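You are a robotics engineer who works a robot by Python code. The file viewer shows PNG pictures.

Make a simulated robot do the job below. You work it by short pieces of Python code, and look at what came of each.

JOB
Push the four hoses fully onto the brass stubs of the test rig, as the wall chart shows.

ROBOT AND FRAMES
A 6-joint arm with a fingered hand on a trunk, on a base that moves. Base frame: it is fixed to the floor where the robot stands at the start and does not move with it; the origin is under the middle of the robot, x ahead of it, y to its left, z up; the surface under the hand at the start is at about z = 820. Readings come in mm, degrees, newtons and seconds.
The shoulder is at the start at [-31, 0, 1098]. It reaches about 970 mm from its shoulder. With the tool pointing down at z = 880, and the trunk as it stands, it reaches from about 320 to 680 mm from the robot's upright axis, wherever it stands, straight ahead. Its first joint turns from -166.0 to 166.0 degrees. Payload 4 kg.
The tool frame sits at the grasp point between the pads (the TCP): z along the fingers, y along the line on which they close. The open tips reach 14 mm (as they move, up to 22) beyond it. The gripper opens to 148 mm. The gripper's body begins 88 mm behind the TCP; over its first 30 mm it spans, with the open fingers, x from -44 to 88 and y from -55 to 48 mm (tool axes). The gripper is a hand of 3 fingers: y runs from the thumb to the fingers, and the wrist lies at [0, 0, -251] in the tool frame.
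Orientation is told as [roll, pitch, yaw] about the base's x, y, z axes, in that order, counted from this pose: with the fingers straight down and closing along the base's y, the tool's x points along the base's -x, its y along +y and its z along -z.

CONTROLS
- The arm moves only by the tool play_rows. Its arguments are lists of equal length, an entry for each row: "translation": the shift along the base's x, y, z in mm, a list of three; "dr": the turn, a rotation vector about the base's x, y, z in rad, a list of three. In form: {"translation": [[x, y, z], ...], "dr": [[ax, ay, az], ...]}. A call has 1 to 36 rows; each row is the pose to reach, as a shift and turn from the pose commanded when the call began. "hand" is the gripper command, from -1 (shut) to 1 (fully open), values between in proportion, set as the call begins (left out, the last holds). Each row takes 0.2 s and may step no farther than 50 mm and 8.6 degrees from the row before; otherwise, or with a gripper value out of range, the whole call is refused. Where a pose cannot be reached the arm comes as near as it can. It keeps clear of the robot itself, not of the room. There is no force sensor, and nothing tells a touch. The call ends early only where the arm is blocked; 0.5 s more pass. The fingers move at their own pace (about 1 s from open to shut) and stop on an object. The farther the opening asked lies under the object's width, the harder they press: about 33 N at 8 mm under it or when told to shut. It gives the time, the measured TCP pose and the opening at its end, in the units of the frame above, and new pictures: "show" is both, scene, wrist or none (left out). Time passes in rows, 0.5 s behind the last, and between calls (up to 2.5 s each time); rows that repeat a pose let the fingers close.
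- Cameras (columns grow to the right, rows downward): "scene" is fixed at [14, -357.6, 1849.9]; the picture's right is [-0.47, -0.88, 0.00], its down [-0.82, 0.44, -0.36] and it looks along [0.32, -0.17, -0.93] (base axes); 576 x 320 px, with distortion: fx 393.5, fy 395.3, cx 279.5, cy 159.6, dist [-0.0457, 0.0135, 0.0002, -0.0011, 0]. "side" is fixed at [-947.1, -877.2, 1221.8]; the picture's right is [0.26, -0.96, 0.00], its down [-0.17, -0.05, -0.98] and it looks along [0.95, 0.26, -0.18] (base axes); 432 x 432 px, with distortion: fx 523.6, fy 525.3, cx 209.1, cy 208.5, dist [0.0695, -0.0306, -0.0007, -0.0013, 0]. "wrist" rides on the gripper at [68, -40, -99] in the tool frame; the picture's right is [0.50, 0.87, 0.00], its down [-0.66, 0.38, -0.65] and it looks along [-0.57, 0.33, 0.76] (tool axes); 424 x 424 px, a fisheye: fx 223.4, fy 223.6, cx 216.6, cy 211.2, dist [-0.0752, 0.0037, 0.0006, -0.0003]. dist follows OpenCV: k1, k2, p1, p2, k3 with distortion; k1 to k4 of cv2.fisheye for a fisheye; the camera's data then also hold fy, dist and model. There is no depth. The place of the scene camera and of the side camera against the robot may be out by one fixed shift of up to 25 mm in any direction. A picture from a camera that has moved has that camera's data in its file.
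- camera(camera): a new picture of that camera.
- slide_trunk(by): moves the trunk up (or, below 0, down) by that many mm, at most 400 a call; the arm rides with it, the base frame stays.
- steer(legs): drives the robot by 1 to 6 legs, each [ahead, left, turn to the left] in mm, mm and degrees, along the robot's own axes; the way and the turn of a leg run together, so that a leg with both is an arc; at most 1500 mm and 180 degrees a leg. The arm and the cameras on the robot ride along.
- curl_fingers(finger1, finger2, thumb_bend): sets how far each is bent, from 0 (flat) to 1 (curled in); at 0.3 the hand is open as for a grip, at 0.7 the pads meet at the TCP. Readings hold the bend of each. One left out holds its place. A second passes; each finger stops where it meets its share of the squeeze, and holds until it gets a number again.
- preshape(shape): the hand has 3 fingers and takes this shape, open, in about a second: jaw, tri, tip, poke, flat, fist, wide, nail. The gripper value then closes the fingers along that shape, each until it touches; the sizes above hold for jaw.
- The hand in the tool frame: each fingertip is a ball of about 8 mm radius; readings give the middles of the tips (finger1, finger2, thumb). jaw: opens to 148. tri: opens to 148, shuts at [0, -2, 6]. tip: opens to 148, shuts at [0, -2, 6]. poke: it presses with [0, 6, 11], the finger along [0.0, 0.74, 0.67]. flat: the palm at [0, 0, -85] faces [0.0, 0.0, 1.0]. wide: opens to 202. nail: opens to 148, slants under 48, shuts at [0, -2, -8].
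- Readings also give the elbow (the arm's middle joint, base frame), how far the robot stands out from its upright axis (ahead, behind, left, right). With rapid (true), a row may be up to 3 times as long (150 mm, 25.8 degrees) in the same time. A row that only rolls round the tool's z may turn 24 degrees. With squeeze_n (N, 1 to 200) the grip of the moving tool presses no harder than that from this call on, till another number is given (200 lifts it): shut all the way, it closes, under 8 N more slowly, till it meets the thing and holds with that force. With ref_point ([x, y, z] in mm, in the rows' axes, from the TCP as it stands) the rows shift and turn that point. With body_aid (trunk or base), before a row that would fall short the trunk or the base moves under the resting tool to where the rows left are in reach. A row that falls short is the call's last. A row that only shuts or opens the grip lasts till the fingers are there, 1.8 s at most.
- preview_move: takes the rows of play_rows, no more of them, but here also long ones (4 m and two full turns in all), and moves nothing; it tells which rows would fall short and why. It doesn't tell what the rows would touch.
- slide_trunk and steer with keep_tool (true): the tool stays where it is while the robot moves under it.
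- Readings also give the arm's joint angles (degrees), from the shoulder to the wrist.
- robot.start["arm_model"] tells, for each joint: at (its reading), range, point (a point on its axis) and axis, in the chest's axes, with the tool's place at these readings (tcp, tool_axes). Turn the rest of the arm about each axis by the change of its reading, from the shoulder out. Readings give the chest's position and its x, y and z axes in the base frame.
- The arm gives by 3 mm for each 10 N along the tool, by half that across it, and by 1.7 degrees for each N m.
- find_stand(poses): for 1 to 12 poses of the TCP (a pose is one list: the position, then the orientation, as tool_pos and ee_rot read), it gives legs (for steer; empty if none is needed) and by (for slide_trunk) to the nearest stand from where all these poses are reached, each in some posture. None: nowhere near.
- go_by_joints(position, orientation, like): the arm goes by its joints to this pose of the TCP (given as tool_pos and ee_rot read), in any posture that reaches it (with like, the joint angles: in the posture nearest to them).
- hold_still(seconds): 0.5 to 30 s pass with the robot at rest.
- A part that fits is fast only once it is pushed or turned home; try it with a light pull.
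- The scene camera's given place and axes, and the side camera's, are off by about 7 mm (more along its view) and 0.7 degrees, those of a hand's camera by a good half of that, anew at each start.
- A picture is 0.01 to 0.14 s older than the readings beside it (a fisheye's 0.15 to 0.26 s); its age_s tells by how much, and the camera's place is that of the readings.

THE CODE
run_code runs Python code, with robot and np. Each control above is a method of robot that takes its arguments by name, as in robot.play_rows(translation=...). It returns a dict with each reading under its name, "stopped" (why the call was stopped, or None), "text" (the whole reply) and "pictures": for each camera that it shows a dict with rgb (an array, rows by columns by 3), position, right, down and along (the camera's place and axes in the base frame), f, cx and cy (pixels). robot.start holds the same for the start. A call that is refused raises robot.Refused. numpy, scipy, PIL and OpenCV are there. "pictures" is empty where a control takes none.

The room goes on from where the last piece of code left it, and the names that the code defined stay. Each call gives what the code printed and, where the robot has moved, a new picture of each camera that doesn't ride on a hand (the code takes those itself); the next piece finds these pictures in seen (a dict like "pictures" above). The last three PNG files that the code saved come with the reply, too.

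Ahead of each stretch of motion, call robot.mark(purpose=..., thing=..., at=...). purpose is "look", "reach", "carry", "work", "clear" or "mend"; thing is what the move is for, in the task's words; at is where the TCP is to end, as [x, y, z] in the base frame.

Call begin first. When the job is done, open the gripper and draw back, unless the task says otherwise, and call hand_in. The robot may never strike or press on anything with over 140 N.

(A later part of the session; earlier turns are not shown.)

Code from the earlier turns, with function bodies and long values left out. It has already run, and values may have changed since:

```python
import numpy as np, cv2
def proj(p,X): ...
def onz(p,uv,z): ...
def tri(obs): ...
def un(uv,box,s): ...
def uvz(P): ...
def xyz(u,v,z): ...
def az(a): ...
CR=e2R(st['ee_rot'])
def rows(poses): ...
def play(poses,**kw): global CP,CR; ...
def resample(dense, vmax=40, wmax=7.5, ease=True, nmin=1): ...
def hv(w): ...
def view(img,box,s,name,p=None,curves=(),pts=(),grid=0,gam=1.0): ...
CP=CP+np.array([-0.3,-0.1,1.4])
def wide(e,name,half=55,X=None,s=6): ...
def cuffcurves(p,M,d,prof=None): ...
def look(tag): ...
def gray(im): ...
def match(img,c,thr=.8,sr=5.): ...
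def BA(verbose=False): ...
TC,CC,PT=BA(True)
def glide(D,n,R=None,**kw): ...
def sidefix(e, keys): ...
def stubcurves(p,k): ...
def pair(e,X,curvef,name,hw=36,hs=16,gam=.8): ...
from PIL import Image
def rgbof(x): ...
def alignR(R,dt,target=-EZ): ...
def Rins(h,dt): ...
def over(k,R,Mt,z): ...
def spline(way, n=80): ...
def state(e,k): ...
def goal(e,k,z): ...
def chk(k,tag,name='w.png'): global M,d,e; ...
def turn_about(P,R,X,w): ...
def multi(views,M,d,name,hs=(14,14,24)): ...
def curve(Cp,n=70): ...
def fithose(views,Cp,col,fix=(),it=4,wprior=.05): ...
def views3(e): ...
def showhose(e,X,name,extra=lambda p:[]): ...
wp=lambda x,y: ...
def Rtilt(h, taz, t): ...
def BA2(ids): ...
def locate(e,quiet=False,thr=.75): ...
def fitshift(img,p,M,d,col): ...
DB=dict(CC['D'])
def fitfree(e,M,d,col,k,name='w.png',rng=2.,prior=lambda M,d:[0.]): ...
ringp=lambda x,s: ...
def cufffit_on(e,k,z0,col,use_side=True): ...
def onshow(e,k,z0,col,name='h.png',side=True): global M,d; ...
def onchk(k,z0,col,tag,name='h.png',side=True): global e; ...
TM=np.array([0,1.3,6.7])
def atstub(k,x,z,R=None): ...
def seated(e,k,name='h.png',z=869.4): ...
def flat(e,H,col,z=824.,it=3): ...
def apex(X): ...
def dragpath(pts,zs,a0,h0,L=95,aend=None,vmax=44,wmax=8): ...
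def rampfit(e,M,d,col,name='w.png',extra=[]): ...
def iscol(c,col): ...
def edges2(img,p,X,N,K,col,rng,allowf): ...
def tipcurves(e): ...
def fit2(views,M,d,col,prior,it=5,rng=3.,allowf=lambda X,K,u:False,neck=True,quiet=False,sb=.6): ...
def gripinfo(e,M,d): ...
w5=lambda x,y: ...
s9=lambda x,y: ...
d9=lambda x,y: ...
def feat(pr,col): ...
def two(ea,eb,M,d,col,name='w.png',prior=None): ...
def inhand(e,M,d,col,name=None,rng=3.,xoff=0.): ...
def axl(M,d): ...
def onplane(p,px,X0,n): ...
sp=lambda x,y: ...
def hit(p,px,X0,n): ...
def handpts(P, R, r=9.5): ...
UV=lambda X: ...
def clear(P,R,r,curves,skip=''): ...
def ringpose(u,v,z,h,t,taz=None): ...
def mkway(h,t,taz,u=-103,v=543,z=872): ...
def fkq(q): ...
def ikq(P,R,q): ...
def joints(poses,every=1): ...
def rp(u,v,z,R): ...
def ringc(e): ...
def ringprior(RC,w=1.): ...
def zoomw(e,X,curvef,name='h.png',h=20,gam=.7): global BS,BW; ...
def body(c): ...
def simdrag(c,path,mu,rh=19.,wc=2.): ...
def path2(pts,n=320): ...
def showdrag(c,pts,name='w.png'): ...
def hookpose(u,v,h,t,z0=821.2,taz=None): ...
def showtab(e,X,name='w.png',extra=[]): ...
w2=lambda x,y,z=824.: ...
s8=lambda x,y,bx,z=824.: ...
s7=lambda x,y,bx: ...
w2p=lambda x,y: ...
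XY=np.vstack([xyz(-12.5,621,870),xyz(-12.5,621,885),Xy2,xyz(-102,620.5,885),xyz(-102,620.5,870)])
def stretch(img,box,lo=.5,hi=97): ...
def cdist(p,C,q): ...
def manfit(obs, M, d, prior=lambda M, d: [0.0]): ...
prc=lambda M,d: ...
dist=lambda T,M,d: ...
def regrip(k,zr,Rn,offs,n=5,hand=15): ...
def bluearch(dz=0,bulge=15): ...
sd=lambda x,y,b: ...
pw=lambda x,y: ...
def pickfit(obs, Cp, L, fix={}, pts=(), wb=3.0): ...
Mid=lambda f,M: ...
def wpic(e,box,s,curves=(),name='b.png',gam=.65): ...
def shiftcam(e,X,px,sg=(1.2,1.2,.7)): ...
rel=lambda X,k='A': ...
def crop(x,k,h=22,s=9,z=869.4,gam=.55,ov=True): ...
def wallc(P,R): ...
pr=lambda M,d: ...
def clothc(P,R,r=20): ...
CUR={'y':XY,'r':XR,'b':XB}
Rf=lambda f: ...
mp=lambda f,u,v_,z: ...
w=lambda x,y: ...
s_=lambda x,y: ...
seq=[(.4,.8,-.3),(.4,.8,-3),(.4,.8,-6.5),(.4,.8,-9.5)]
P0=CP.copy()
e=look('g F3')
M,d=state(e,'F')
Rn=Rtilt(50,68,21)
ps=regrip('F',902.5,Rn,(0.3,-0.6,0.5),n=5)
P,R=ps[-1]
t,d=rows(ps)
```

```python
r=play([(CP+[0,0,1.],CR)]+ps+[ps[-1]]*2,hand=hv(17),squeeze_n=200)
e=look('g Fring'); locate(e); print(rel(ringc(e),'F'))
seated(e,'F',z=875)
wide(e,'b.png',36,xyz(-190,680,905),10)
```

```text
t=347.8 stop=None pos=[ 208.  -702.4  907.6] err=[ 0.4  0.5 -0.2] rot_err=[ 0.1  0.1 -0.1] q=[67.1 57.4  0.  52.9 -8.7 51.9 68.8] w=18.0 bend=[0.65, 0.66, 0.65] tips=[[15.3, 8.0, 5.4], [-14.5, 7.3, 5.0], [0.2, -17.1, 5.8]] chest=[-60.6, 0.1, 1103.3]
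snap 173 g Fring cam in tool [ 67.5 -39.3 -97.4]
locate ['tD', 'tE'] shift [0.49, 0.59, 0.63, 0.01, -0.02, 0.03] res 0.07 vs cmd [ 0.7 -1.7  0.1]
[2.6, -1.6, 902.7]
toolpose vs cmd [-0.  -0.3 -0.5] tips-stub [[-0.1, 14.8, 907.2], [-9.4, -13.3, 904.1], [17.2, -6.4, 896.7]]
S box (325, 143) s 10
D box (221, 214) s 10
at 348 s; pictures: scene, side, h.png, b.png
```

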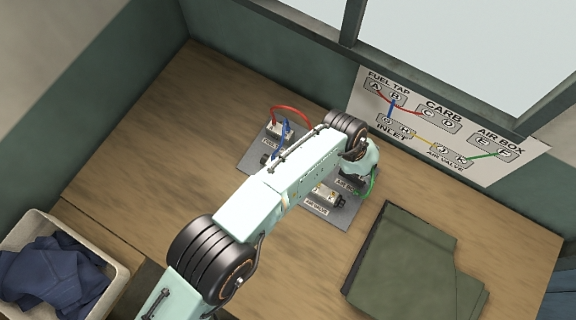

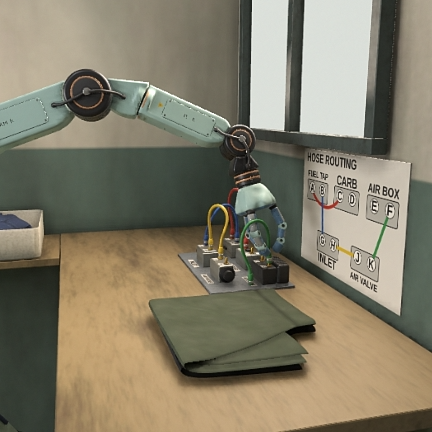

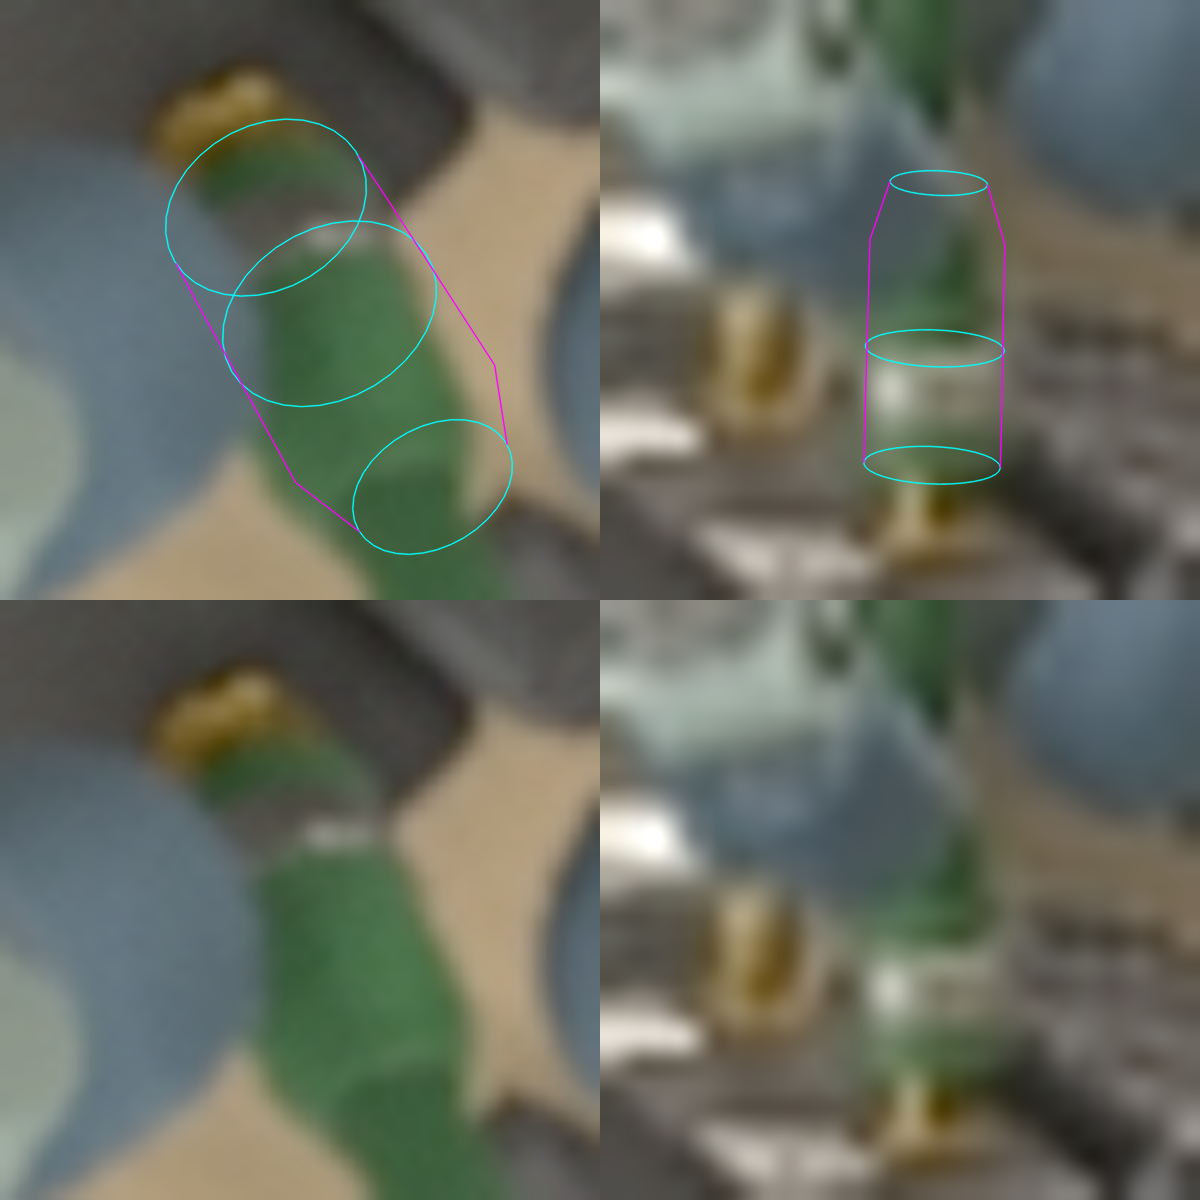

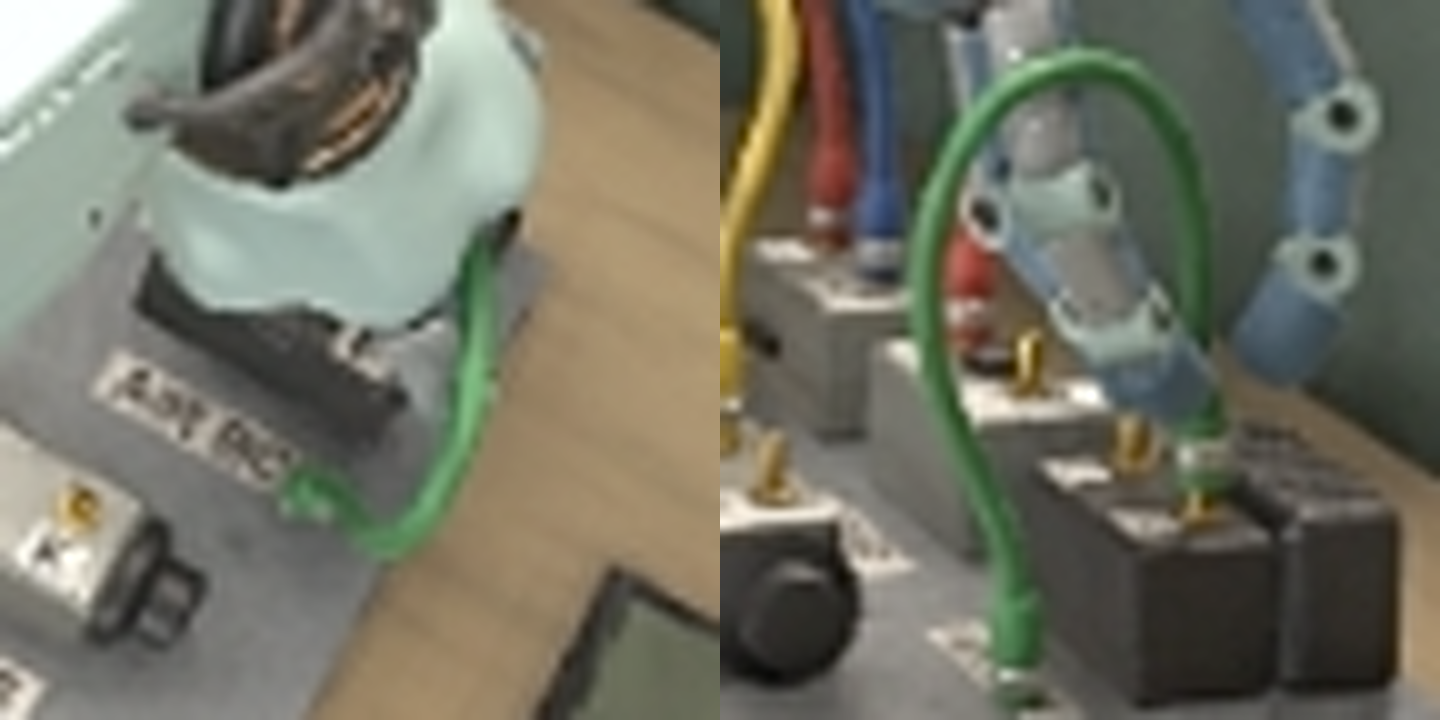

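```python
P0=CP+xyz(-1.2,.3,1.5)
r=play([(P0,CR)]); r=play([(P0,CR)],hand=-1,squeeze_n=200)
e=look('g Fclosed'); locate(e); print(rel(ringc(e),'F'))
seated(e,'F',z=875)
```

```text
t=348.3 stop=None pos=[ 207.9 -704.1  908.7] err=[ 1.2 -0.3 -0.6] rot_err=[ 0.3 -0.  -0.2] q=[67.1 57.5  0.  52.5 -8.6 52.2 68.6] w=18.0 bend=[0.65, 0.66, 0.65] tips=[[15.3, 8.0, 5.4], [-14.5, 7.3, 5.0], [0.2, -17.1, 5.8]] chest=[-60.7, 0.2, 1103.3]
t=349.4 stop=None pos=[ 207.2 -703.9  909.5] err=[ 0.5 -0.1  0.2] rot_err=[ 0.1  0.1 -0.1] q=[67.1 57.5  0.  52.5 -8.7 52.3 68.6] w=3.4 bend=[0.7, 0.66, 0.68] tips=[[6.0, 4.0, 7.1], [-12.7, 5.1, 7.3], [-0.2, -12.1, 5.6]] chest=[-60.8, 0.3, 1103.3]
snap 174 g Fclosed cam in tool [ 67.6 -39.4 -99. ]
locate ['tD', 'tE'] shift [0.93, 0.53, 0.69, 0.02, -0.02, 0.05] res 0.11 vs cmd [ 1.3 -1.2  0.9]
[1.3, -2.6, 903.4]
toolpose vs cmd [ 0.3 -0.1  0.2] tips-stub [[-0.6, 6.2, 905.6], [-8.1, -10.9, 903.7], [12.1, -4.5, 900.8]]
at 350 s; pictures: scene, side, h.png
```

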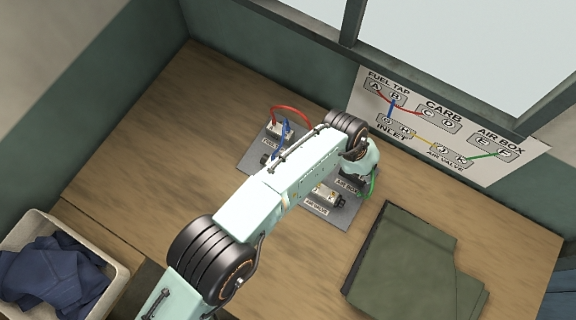

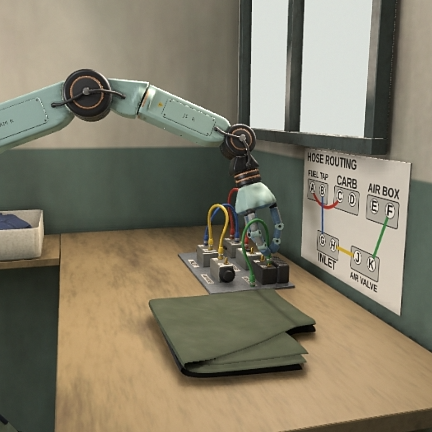

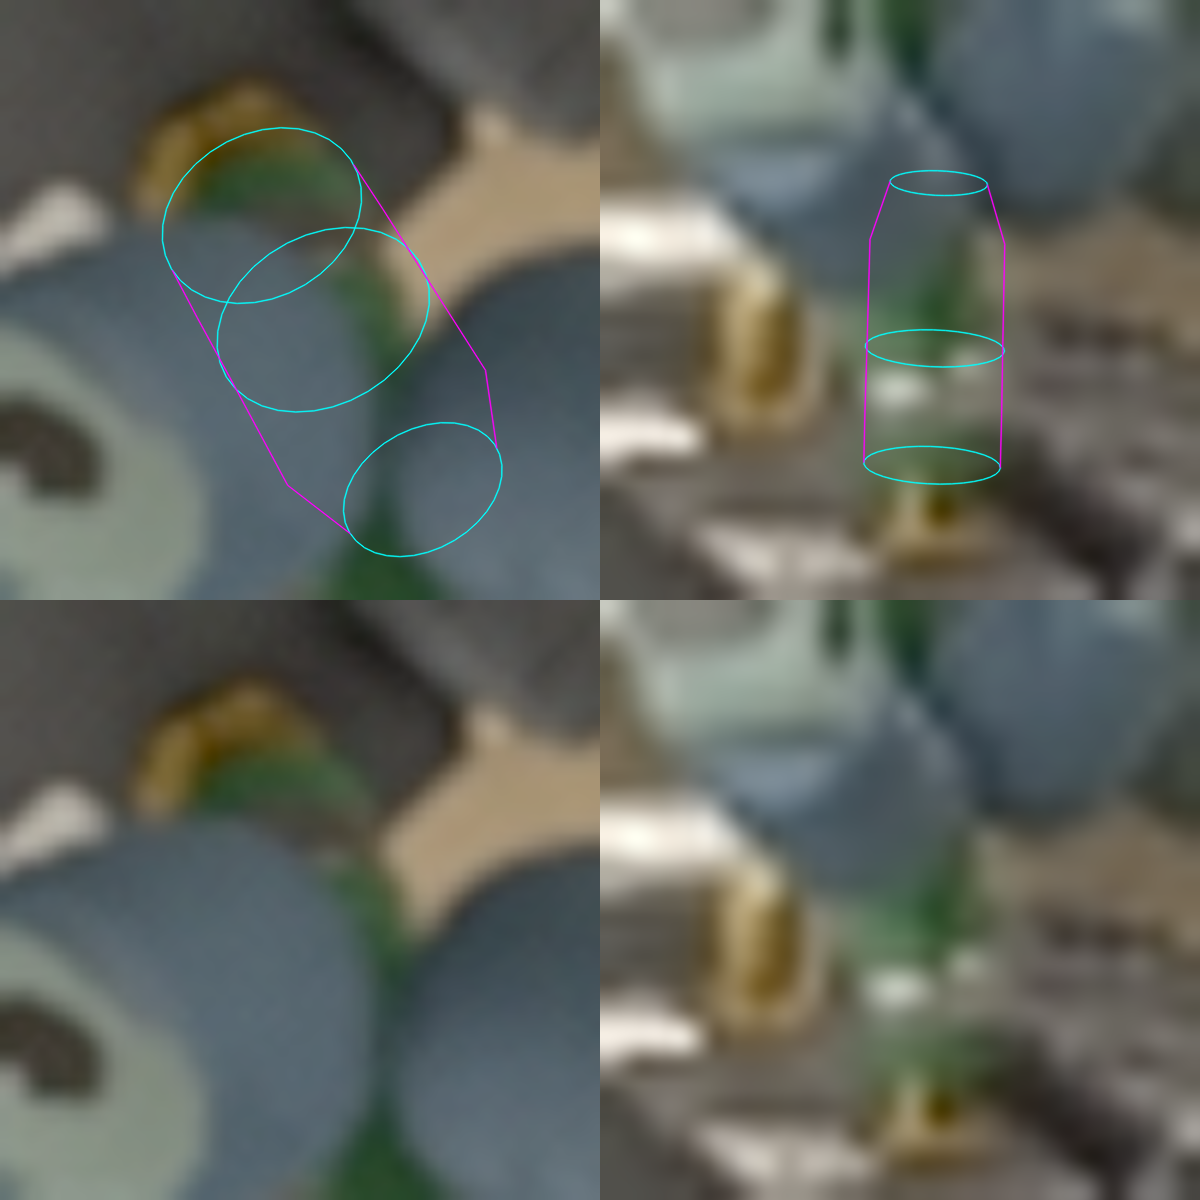

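```python
P1=CP.copy(); seq=[(-.5,1.8,-.5),(-.8,2.8,-3),(-.8,2.8,-8),(-.8,2.8,-13),(-.8,2.8,-17),(-.8,2.8,-19.5)]
robot.mark(purpose='work',thing='press green hose home on stub F',at=(P1+xyz(*seq[-1])).round(0).tolist())
r=play([(P1+xyz(*a),CR) for a in seq]+[(P1+xyz(*seq[-1]),CR)]*2)
e=look('g Fpush'); locate(e); print(rel(ringc(e),'F'))
seated(e,'F')
```

```text
t=351.7 stop=None pos=[ 210.2 -705.3  901.1] err=[ 2.7  1.3 11.3] rot_err=[-0.4  0.   0. ] q=[66.9 58.8  0.  51.8 -9.1 51.3 69.2] w=4.4 bend=[0.7, 0.67, 0.68] tips=[[6.1, 5.4, 5.3], [-11.9, 5.9, 7.3], [0.5, -8.1, 3.8]] chest=[-60.6, 0.8, 1103.3]
snap 175 g Fpush cam in tool [ 68.5 -38.7 -98.5]
locate ['tD', 'tE'] shift [0.08, 0.93, 0.39, 0.02, -0.02, 0.06] res 0.09 vs cmd [ 2.7 -1.1 11.3]
[0.5, 1.1, 896.3]
toolpose vs cmd [ 2.1  0.7 10.9] tips-stub [[-0.8, 9.2, 898.8], [-8.0, -7.0, 895.0], [9.8, -0.3, 894.8]]
at 352 s; pictures: scene, side, h.png
```

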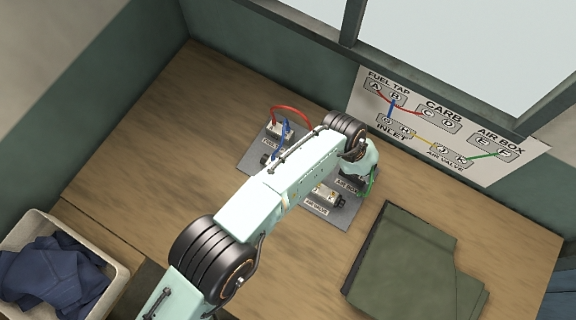

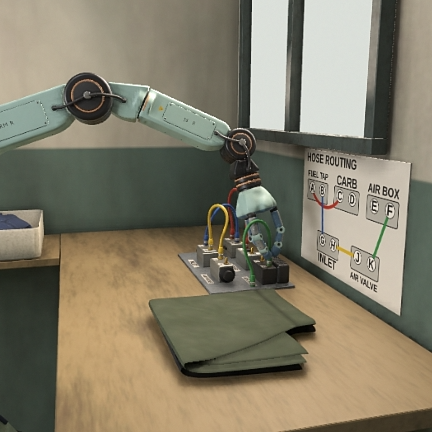

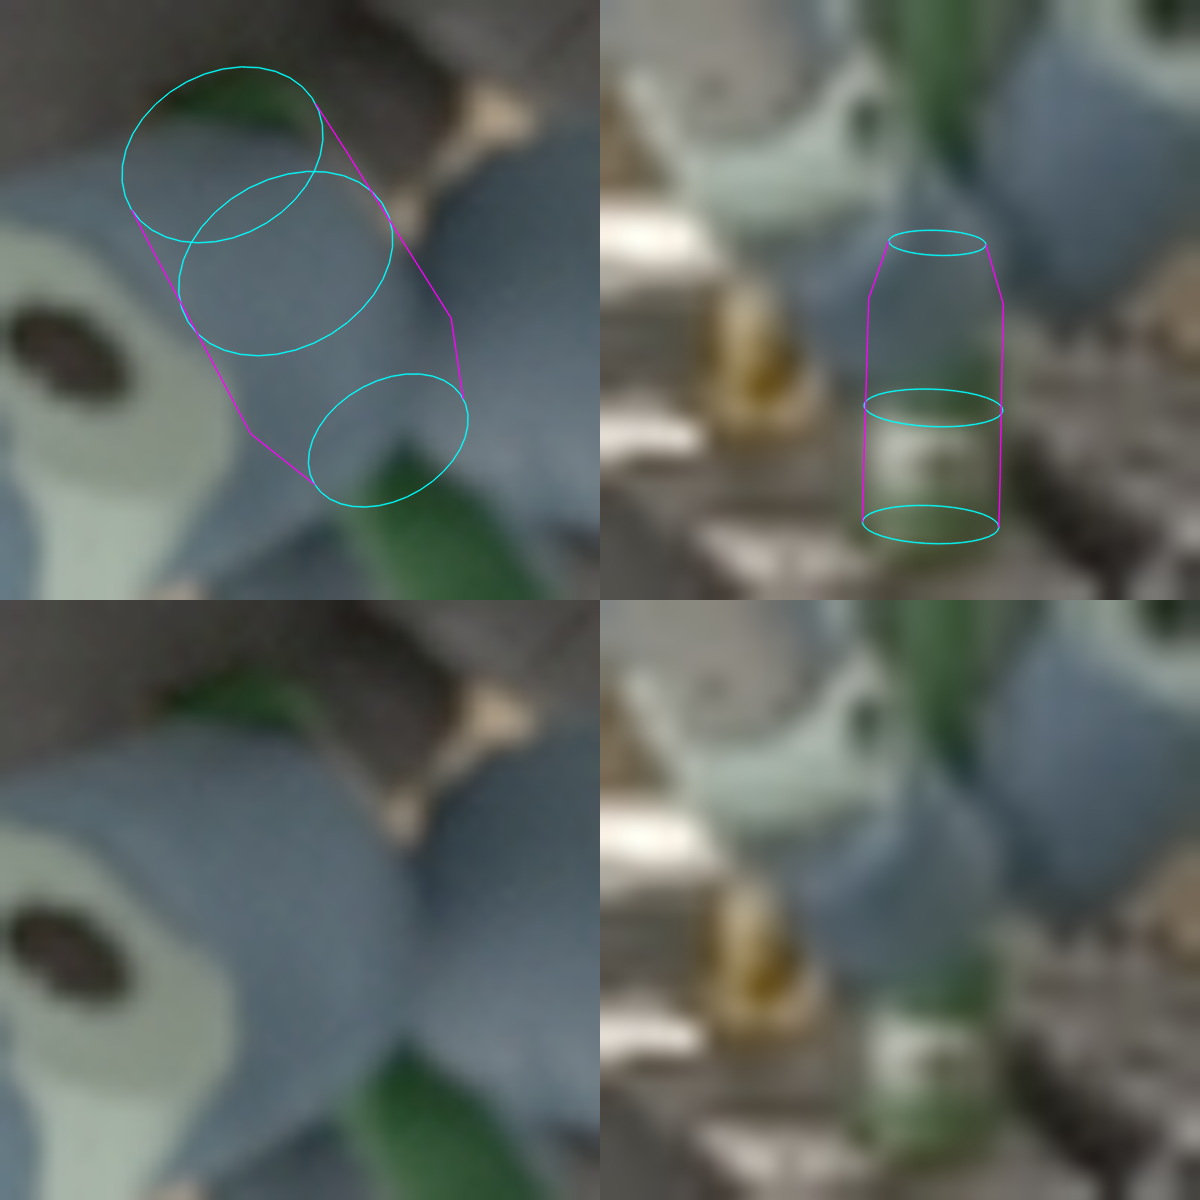

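```python
P1=CP.copy(); seq=[4,10,14,17,18.5]
r=play([(P1+xyz(.5,-.3,a),CR) for a in seq]+[(P1+xyz(.5,-.3,seq[-1]),CR)]*2)
e=look('g Fpull'); locate(e); print(rel(ringc(e),'F'))
seated(e,'F')
wide(e,'b.png',36,xyz(-190,680,905),10)
```

```text
t=353.9 stop=None pos=[ 209.  -705.8  906.8] err=[ 1.3  0.3 -1.5] rot_err=[ 0.2 -0.1 -0.1] q=[67.1 58.2  0.  51.4 -8.5 52.6 68.6] w=2.3 bend=[0.7, 0.67, 0.68] tips=[[6.3, 3.1, 6.7], [-12.1, 3.8, 7.5], [0.0, -9.3, 5.4]] chest=[-59.9, -1.8, 1103.4]
snap 176 g Fpull cam in tool [ 67.7 -37.4 -98.4]
locate ['tD', 'tE'] shift [0.56, 0.93, 0.05, 0.01, -0.01, 0.04] res 0.07 vs cmd [ 1.1 -0.6 -1.3]
[0.7, 0.8, 900.5]
toolpose vs cmd [ 0.1  1.  -1.3] tips-stub [[-0.2, 9.2, 902.5], [-7.3, -7.6, 900.0], [9.2, -0.5, 898.9]]
S box (325, 143) s 10
D box (221, 214) s 10
at 354 s; pictures: scene, side, h.png, b.png
```

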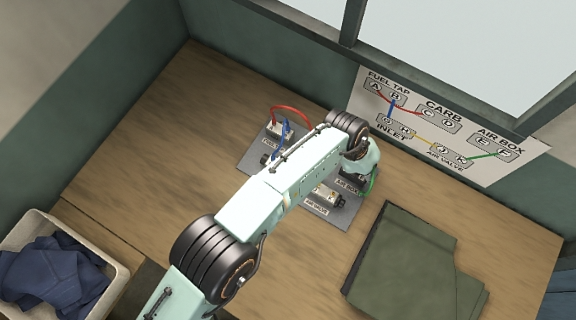

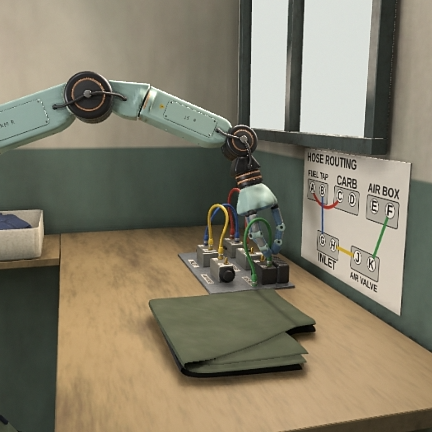

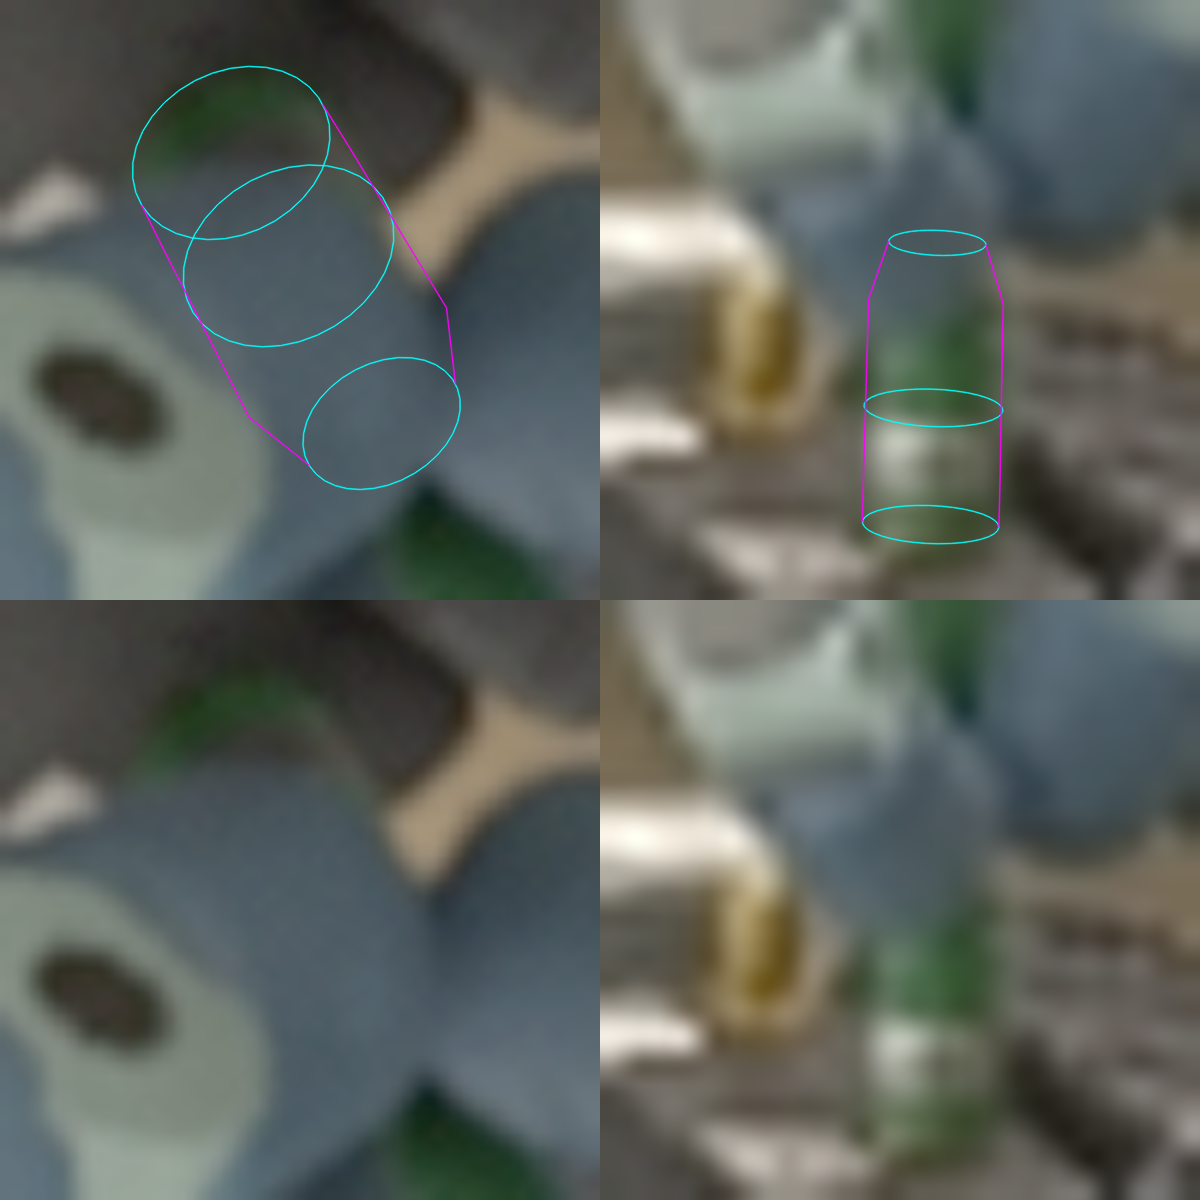

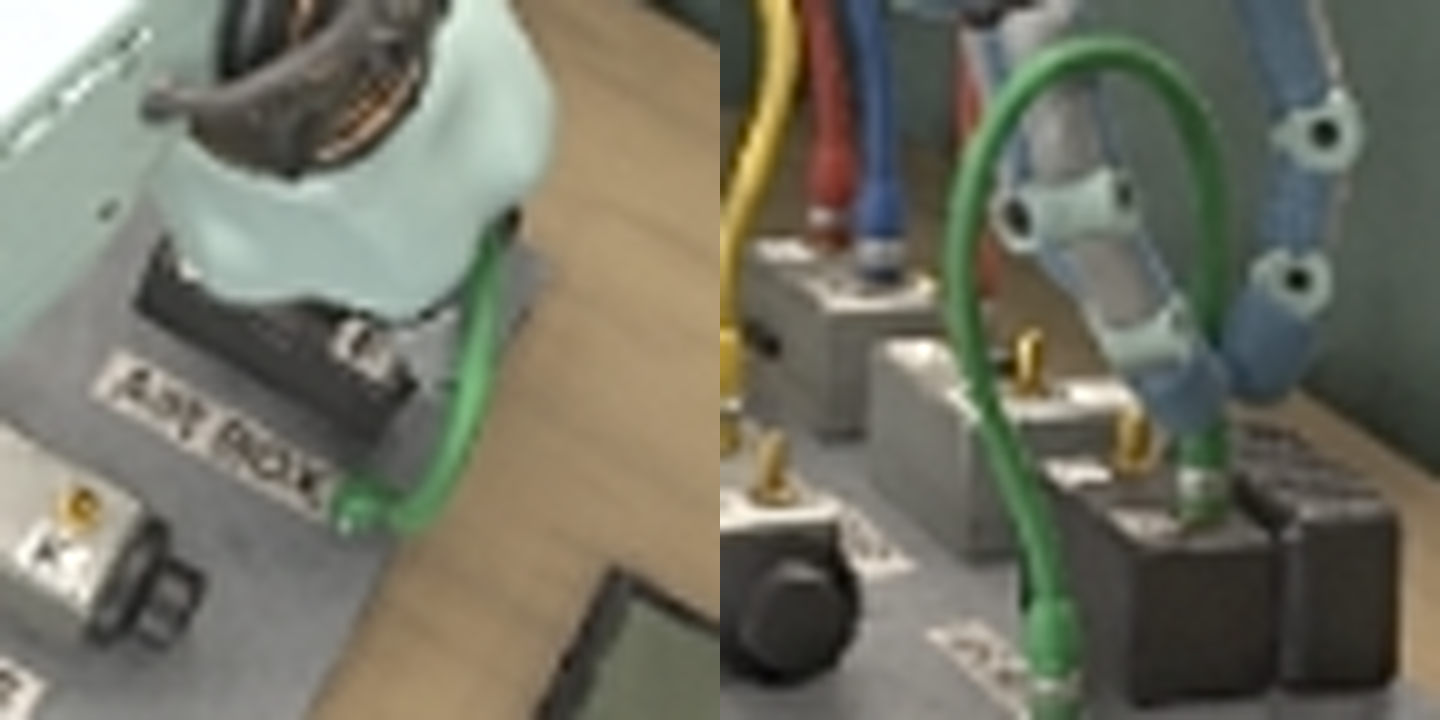

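```python
c=uvz(CP+CR@TM); print(c)
way=[(CP,CR),ringpose(-172,707.5,905,49,20,68),ringpose(-146,702,916,48,16,75)]
ps=resample(spline(way,60),vmax=15,wmax=6)
print([clear(P,R,19,CUR,'F') for P,R in ps])
robot.mark(purpose='clear',thing='green hose on stub F',at=ps[-1][0].round(0).tolist())
r=play([(CP+[0,0,-1.],CR)]+ps+[ps[-1]]*2,hand=hv(28))
e=look('g Fout'); locate(e)
Image.fromarray(view(e['p']['rgb'],(130,110,370,390),4,None,gam=.65)).save('a.png')
wide(e,'b.png',36,xyz(-190,680,905),10)
```

```text
[-189.9  713.7  902.5]
[{'y': (46, 'palm'), 'r': (60, 'cam'), 'b': (122, 'cam'), 'rig': (16, 'th0', 'E')}, {'y': (40, 'palm'), 'r': (54, 'cam'), 'b': (115, 'cam'), 'rig': (12, 'th0', 'E')}, {'y': (33, 'th2'), 'r': (48, 'cam'), 'b': (109, 'cam'), 'rig': (11, 'th0', 'E')}, {'y': (28, 'th2'), 'r': (45, 'cam'), 'b': (104, 'cam'), 'rig': (17, 'th0', 'E')}, {'y': (24, 'th2'), 'r': (43, 'cam'), 'b': (102, 'cam'), 'rig': (24, 'th0', 'E')}, {'y': (23, 'th2'), 'r': (43, 'cam'), 'b': (101, 'cam'), 'rig': (27, 'th0', 'E')}]
t=356.8 stop=None pos=[ 239.7 -674.6  922.7] err=[ 0.8 -0.8  0.6] rot_err=[ 0.   0.1 -0. ] q=[65.6 54.6  0.  54.4 -2.8 55.1 68.7] w=29.1 bend=[0.62, 0.62, 0.62] tips=[[19.3, 10.9, 6.1], [-19.1, 11.3, 6.0], [0.1, -22.3, 6.0]] chest=[-60.4, -0.6, 1104.2]
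snap 177 g Fout cam in tool [ 67.2 -39.7 -98.4]
locate ['tD', 'tE', 'tF', 'l3'] shift [-0.11, 0.74, 1.36, -0.04, 0.01, -0.01] res 0.65 vs cmd [ 0.5 -1.   2.1]
S box (325, 143) s 10
D box (221, 214) s 10
at 357 s; pictures: scene, side, a.png, b.png
```

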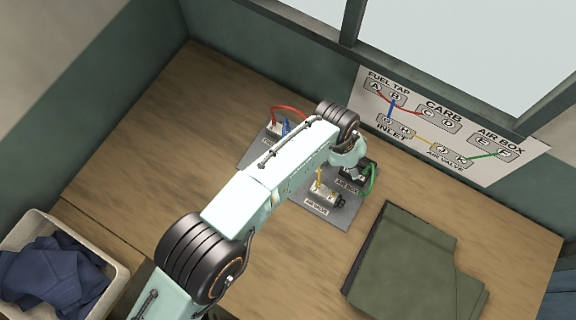

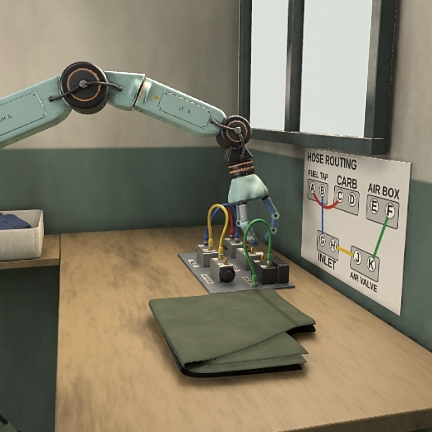

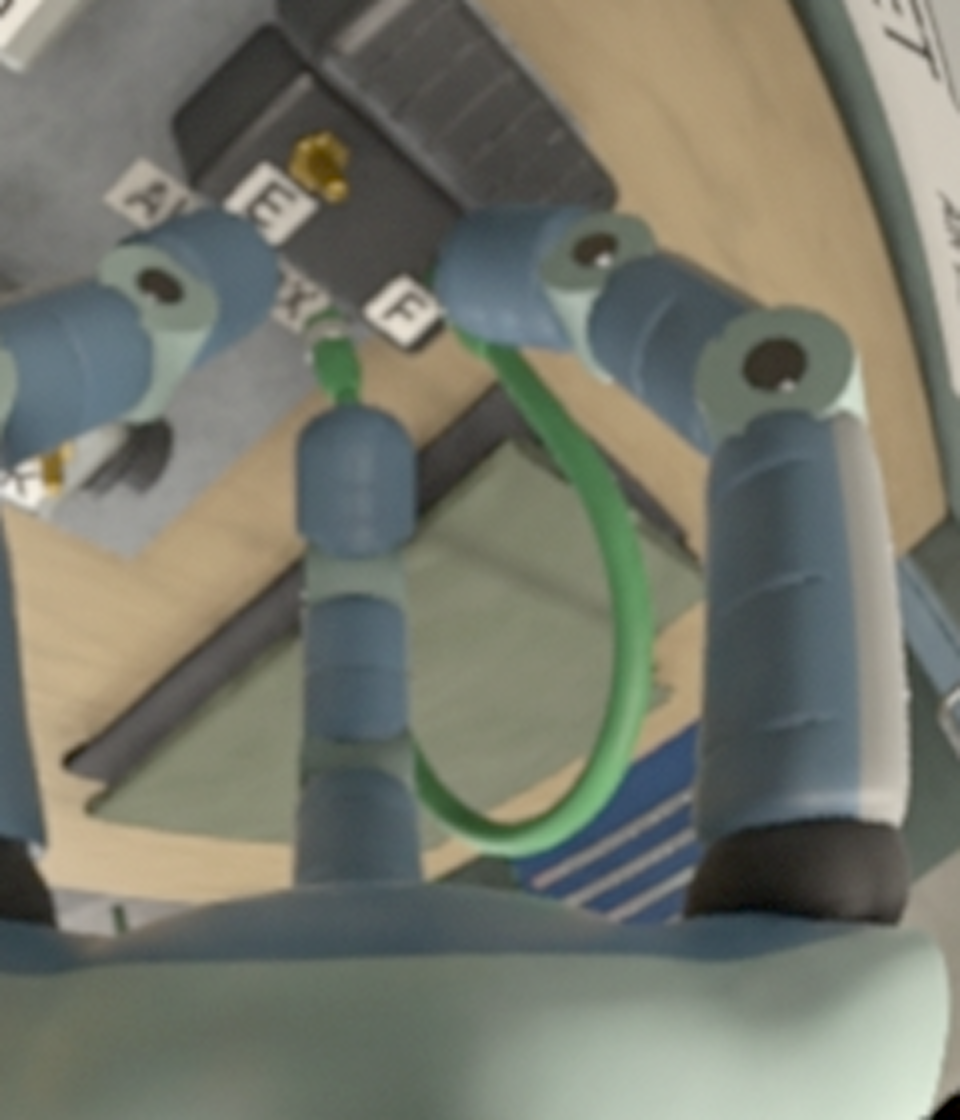

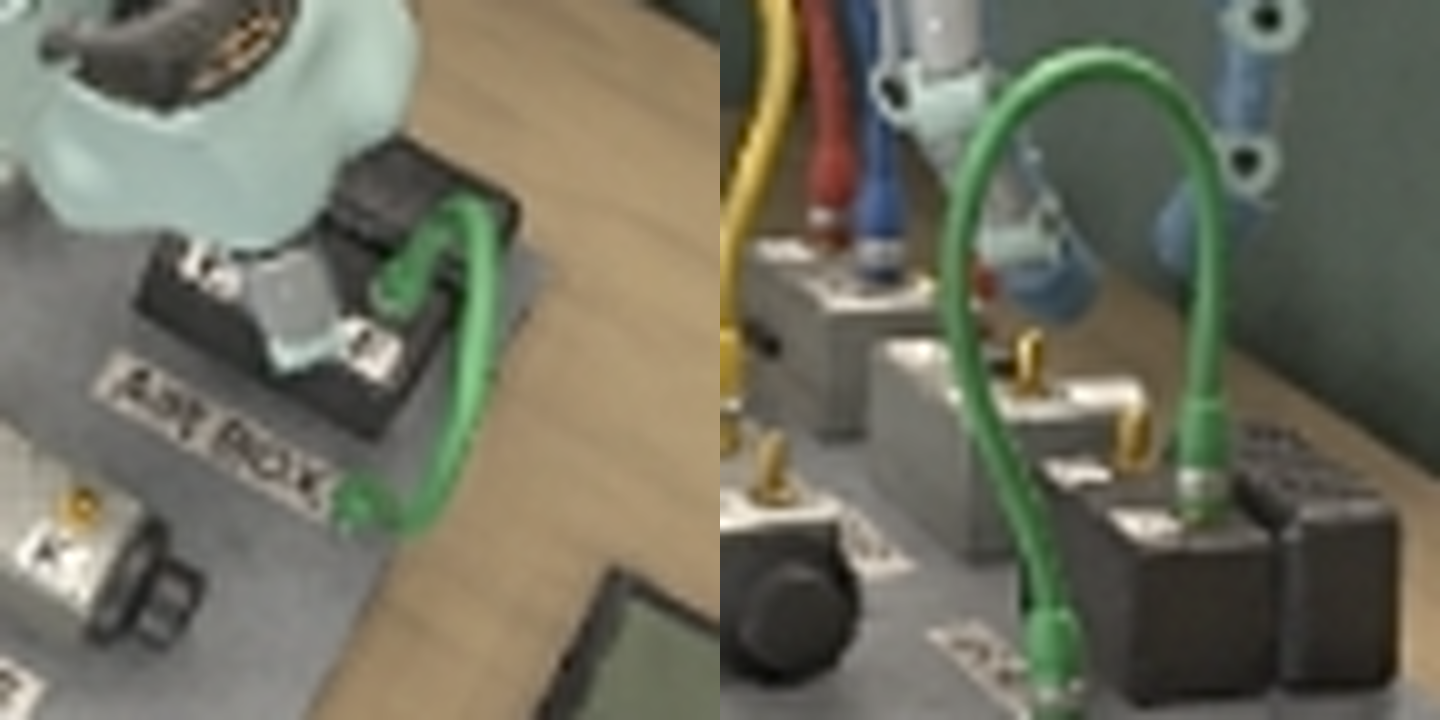

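```python
b4=(130,110); bD=(221,214); bS=(325,143)
W_=[un(q,b4,4) for q in [(500,360),(545,420),(590,480),(620,555),(632,640),(622,730),(590,795),(540,835),(490,835),(445,810),(420,780)]]
D_=[un((x-720,y),bD,10) for x,y in [(1210,300),(1210,210),(1190,130),(1150,80),(1100,60),(1040,80),(995,125),(965,200),(957,280),(970,380),(1005,460),(1035,530)]]
S_=[un(q,bS,10) for q in [(410,255),(435,220),(465,208),(482,250),(480,330),(463,420),(440,490),(412,522),(385,510)]]
nk,res=tri([(e['cam'],un((343,398),b4,4)),(DB,un((1052-720,603),bD,10))]); print('neck',uvz(nk),res)
mo,res=tri([(e['cam'],un((324,324),b4,4)),(DB,un((1058-720,722),bD,10))]); print('mouth',uvz(mo),res)
print('scene',uvz(onz(CC['S'],un((358,500),bS,10),850)),'bias at F',proj(CC['S'],PT['F'])-un((393,290),bS,10))
g=[(-188,710,896),(-190,711,925),(-196,700,958),(-205,675,972),(-212,648,958),(-214,638,925),(-210,650,888),uvz(nk)]
CpG,XG=pickfit([(e['cam'],W_),(DB,D_),(CC['S'],S_)],[xyz(*a) for a in g],250,{0:xyz(-188.1,710.3,896),7:nk},wb=.7)
print(UV(CpG).round(0).tolist()); print(UV(XG[-20::2]).round(1).tolist())
showhose(e,XG,'a.png')
```

```text
neck [-206.9  666.1  855.2] [array([ 1. , -0.5]), array([-0.5, -0.1])]
mouth [-206.2  669.2  827. ] [array([ 0.3, -0.1]), array([-0.2, -0. ])]
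scene [-206.1  668.2  850. ] bias at F [0.1 0.5]
rms px 0.40 len 254
[[-188.0, 709.0, 896.0], [-186.0, 711.0, 929.0], [-194.0, 705.0, 956.0], [-210.0, 666.0, 979.0], [-216.0, 648.0, 966.0], [-214.0, 643.0, 916.0], [-212.0, 659.0, 880.0], [-207.0, 666.0, 855.0]]
[[-213.7, 647.5, 904.2], [-213.4, 649.9, 899.1], [-213.0, 652.2, 894.1], [-212.6, 654.6, 889.1], [-212.1, 656.9, 884.1], [-211.5, 659.0, 879.1], [-210.6, 660.8, 874.0], [-209.7, 662.5, 868.7], [-208.7, 664.0, 863.4], [-207.6, 665.4, 858.1]]
box (337, 151) s 10.34
box (215, 206) s 7.32
box (177, 183) s 4.00
at 357 s; pictures: a.png
```

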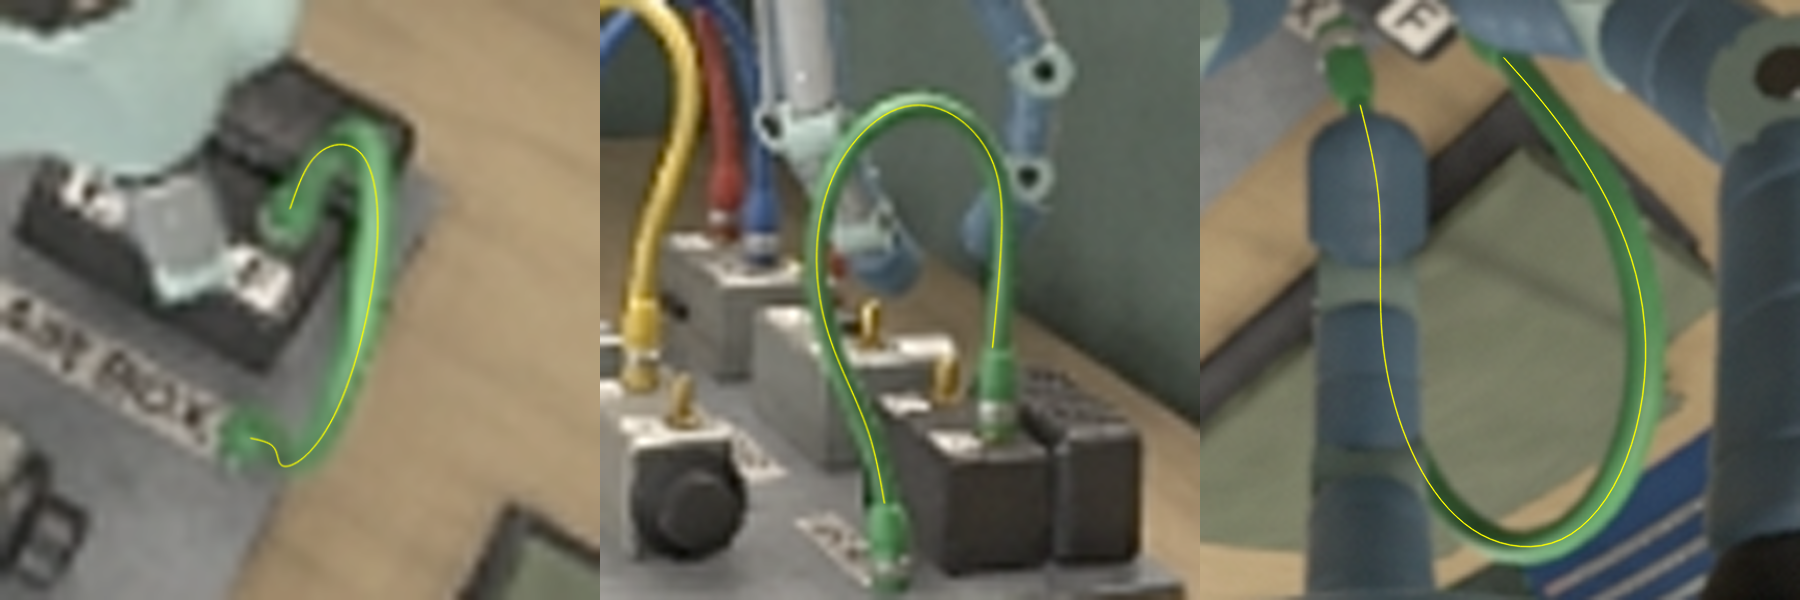

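```python
CUR['g']=XG[:-14]
for z in (857,862,868):
    c=uvz(XG[np.argmin(np.abs(XG[-25:,2]-z))+len(XG)-25])
    for h,t,taz in ((146,26,146),(146,31,146),(146,36,146),(146,31,165),(155,31,175)):
        P,R=ringpose(c[0],c[1],z,h,t,taz); print(z,h,t,taz,clear(P,R,16,{'g':CUR['g'],'y':XY}),joints([(P,R)]).round(0)[0])
```

```text
857 146 26 146 {'g': (-9, 'palm'), 'y': (64, 'f12'), 'rig': (12, 'f10', 'air')} [ 80.  54.  74.  45.  40. -78.]
857 146 31 146 {'g': (-5, 'palm'), 'y': (65, 'f12'), 'rig': (12, 'f10', 'air')} [  82.   54.   78. -124.  -38.   91.]
857 146 36 146 {'g': (-5, 'palm'), 'y': (65, 'f12'), 'rig': (12, 'th0', 'plate')} [  83.   53.   81. -112.  -37.   79.]
857 146 31 165 {'g': (-10, 'palm'), 'y': (75, 'f12'), 'rig': (13, 'f10', 'air')} [ 84.  59.  66.  50.  52. -80.]
857 155 31 175 {'g': (-7, 'palm'), 'y': (77, 'f11'), 'rig': (11, 'f20', 'air')} [ 84.  63.  58.  46.  61. -83.]
862 146 26 146 {'g': (-8, 'palm'), 'y': (65, 'f12'), 'rig': (13, 'f10', 'air')} [ 81.  54.  74.  44.  40. -77.]
862 146 31 146 {'g': (-5, 'palm'), 'y': (66, 'f12'), 'rig': (13, 'f10', 'air')} [  82.   53.   78. -125.  -38.   92.]
862 146 36 146 {'g': (-3, 'palm'), 'y': (66, 'f12'), 'rig': (13, 'f10', 'air')} [  83.   53.   81. -113.  -38.   80.]
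862 146 31 165 {'g': (-10, 'palm'), 'y': (76, 'f11'), 'rig': (13, 'f10', 'air')} [ 84.  59.  66.  50.  53. -80.]
862 155 31 175 {'g': (-8, 'palm'), 'y': (78, 'f11'), 'rig': (12, 'f20', 'air')} [ 84.  63.  58.  46.  61. -83.]
868 146 26 146 {'g': (-6, 'palm'), 'y': (67, 'f12'), 'rig': (15, 'f10', 'air')} [ 81.  53.  75.  44.  40. -77.]
868 146 31 146 {'g': (-3, 'palm'), 'y': (68, 'f12'), 'rig': (16, 'f10', 'air')} [  82.   52.   78. -125.  -38.   92.]
868 146 36 146 {'g': (2, 'palm'), 'y': (68, 'f12'), 'rig': (16, 'f10', 'air')} [  83.   52.   82. -113.  -38.   80.]
868 146 31 165 {'g': (-5, 'palm'), 'y': (77, 'f11'), 'rig': (16, 'f20', 'air')} [ 84.  58.  67.  49.  53. -80.]
868 155 31 175 {'g': (-4, 'palm'), 'y': (79, 'f11'), 'rig': (14, 'f20', 'air')} [ 85.  62.  58.  46.  61. -83.]
at 357 s; pictures: none, as the robot has not moved
```

```python
CUR['g']=XG
way=[(CP,CR)]+[ringpose(*a) for a in [(-146,684,970,62,13,95),(-178,630,992,95,15,128),(-228,600,950,128,25,144),(-236,615,892,144,32,146),(-225,636,867,146,33,146)]]
ps=resample(spline(way,200),vmax=36,wmax=8)
J=joints(ps).round(0)
for (P,R),j in zip(ps,J): print(uvz(P+R@TM).round(0),j,clear(P,R,19,CUR))
t,d=rows(ps); print(robot.preview_move(translation=t,dr=d)['text'])
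```

```text
[-145.  700.  927.] [66. 53. 55. -1. 55. 65.] {'y': (21, 'th2'), 'r': (47, 'cam'), 'b': (104, 'cam'), 'g': (25, 'f20'), 'rig': (38, 'th0', 'E')}
[-144.  695.  949.] [67. 51. 57.  2. 56. 57.] {'y': (21, 'th2'), 'r': (60, 'cam'), 'b': (112, 'cam'), 'g': (25, 'f21'), 'rig': (60, 'th0', 'E')}
[-146.  683.  972.] [69. 47. 60.  6. 57. 46.] {'y': (31, 'th1'), 'r': (82, 'cam'), 'b': (126, 'cam'), 'g': (24, 'f21'), 'rig': (85, 'f10', 'E')}
[-151.  672.  981.] [70. 45. 64.  8. 55. 36.] {'y': (39, 'th1'), 'r': (96, 'cam'), 'b': (134, 'cam'), 'g': (24, 'f21'), 'rig': (94, 'th0', 'K')}
[-157.  659.  988.] [72. 42. 68. 11. 54. 25.] {'y': (53, 'th1'), 'r': (114, 'cam'), 'b': (144, 'cam'), 'g': (26, 'f21'), 'rig': (96, 'th0', 'K')}
[-165.  646.  992.] [74. 40. 72. 15. 52. 14.] {'y': (66, 'th0'), 'r': (129, 'f11'), 'b': (156, 'cam'), 'g': (25, 'f20'), 'rig': (97, 'th0', 'K')}
[-175.  633.  992.] [76. 39. 75. 18. 51.  3.] {'y': (79, 'th0'), 'r': (141, 'f11'), 'b': (170, 'cam'), 'g': (24, 'f20'), 'rig': (99, 'th0', 'K')}
[-187.  622.  989.] [ 78.  37.  79.  22.  49. -10.] {'y': (86, 'f10'), 'r': (153, 'f11'), 'b': (185, 'cam'), 'g': (23, 'f20'), 'rig': (100, 'th0', 'K')}
[-199.  613.  983.] [ 80.  37.  83.  27.  46. -23.] {'y': (94, 'f11'), 'r': (166, 'f11'), 'b': (200, 'f11'), 'g': (23, 'f20'), 'rig': (100, 'th0', 'K')}
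[-211.  606.  973.] [ 82.  37.  85.  32.  44. -37.] {'y': (99, 'f11'), 'r': (178, 'f11'), 'b': (209, 'f11'), 'g': (25, 'f20'), 'rig': (95, 'th0', 'valve')}
[-221.  601.  961.] [ 84.  38.  87.  38.  43. -51.] {'y': (104, 'f11'), 'r': (187, 'f11'), 'b': (217, 'f11'), 'g': (26, 'f10'), 'rig': (87, 'th0', 'valve')}
[-231.  600.  944.] [ 86.  40.  87.  44.  43. -65.] {'y': (106, 'f11'), 'r': (195, 'f11'), 'b': (223, 'f11'), 'g': (24, 'f10'), 'rig': (77, 'th0', 'valve')}
[-237.  604.  918.] [ 87.  43.  88.  51.  40. -80.] {'y': (103, 'f11'), 'r': (198, 'f11'), 'b': (226, 'f11'), 'g': (23, 'f10'), 'rig': (58, 'f10', 'valve')}
[-236.  614.  894.] [ 87.  46.  88.  59.  39. -94.] {'y': (96, 'f11'), 'r': (193, 'f11'), 'b': (224, 'f12'), 'g': (22, 'f10'), 'rig': (38, 'f10', 'valve')}
[-230.  628.  875.] [ 86.  49.  86.  62.  38. -98.] {'y': (85, 'f11'), 'r': (181, 'f11'), 'b': (215, 'f12'), 'g': (17, 'f10'), 'rig': (22, 'f10', 'valve')}
[-225.  636.  867.] [ 85.  50.  85.  63.  38. -99.] {'y': (80, 'f11'), 'r': (173, 'f11'), 'b': (210, 'f12'), 'g': (14, 'f10'), 'rig': (14, 'f10', 'valve')}
every row is in reach
fingertips at the last pose, as now bent (base frame): [[154.0, -649.0, 873.0], [133.0, -681.0, 873.0], [120.0, -649.0, 855.0]]
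at 357 s; pictures: scene, side
```

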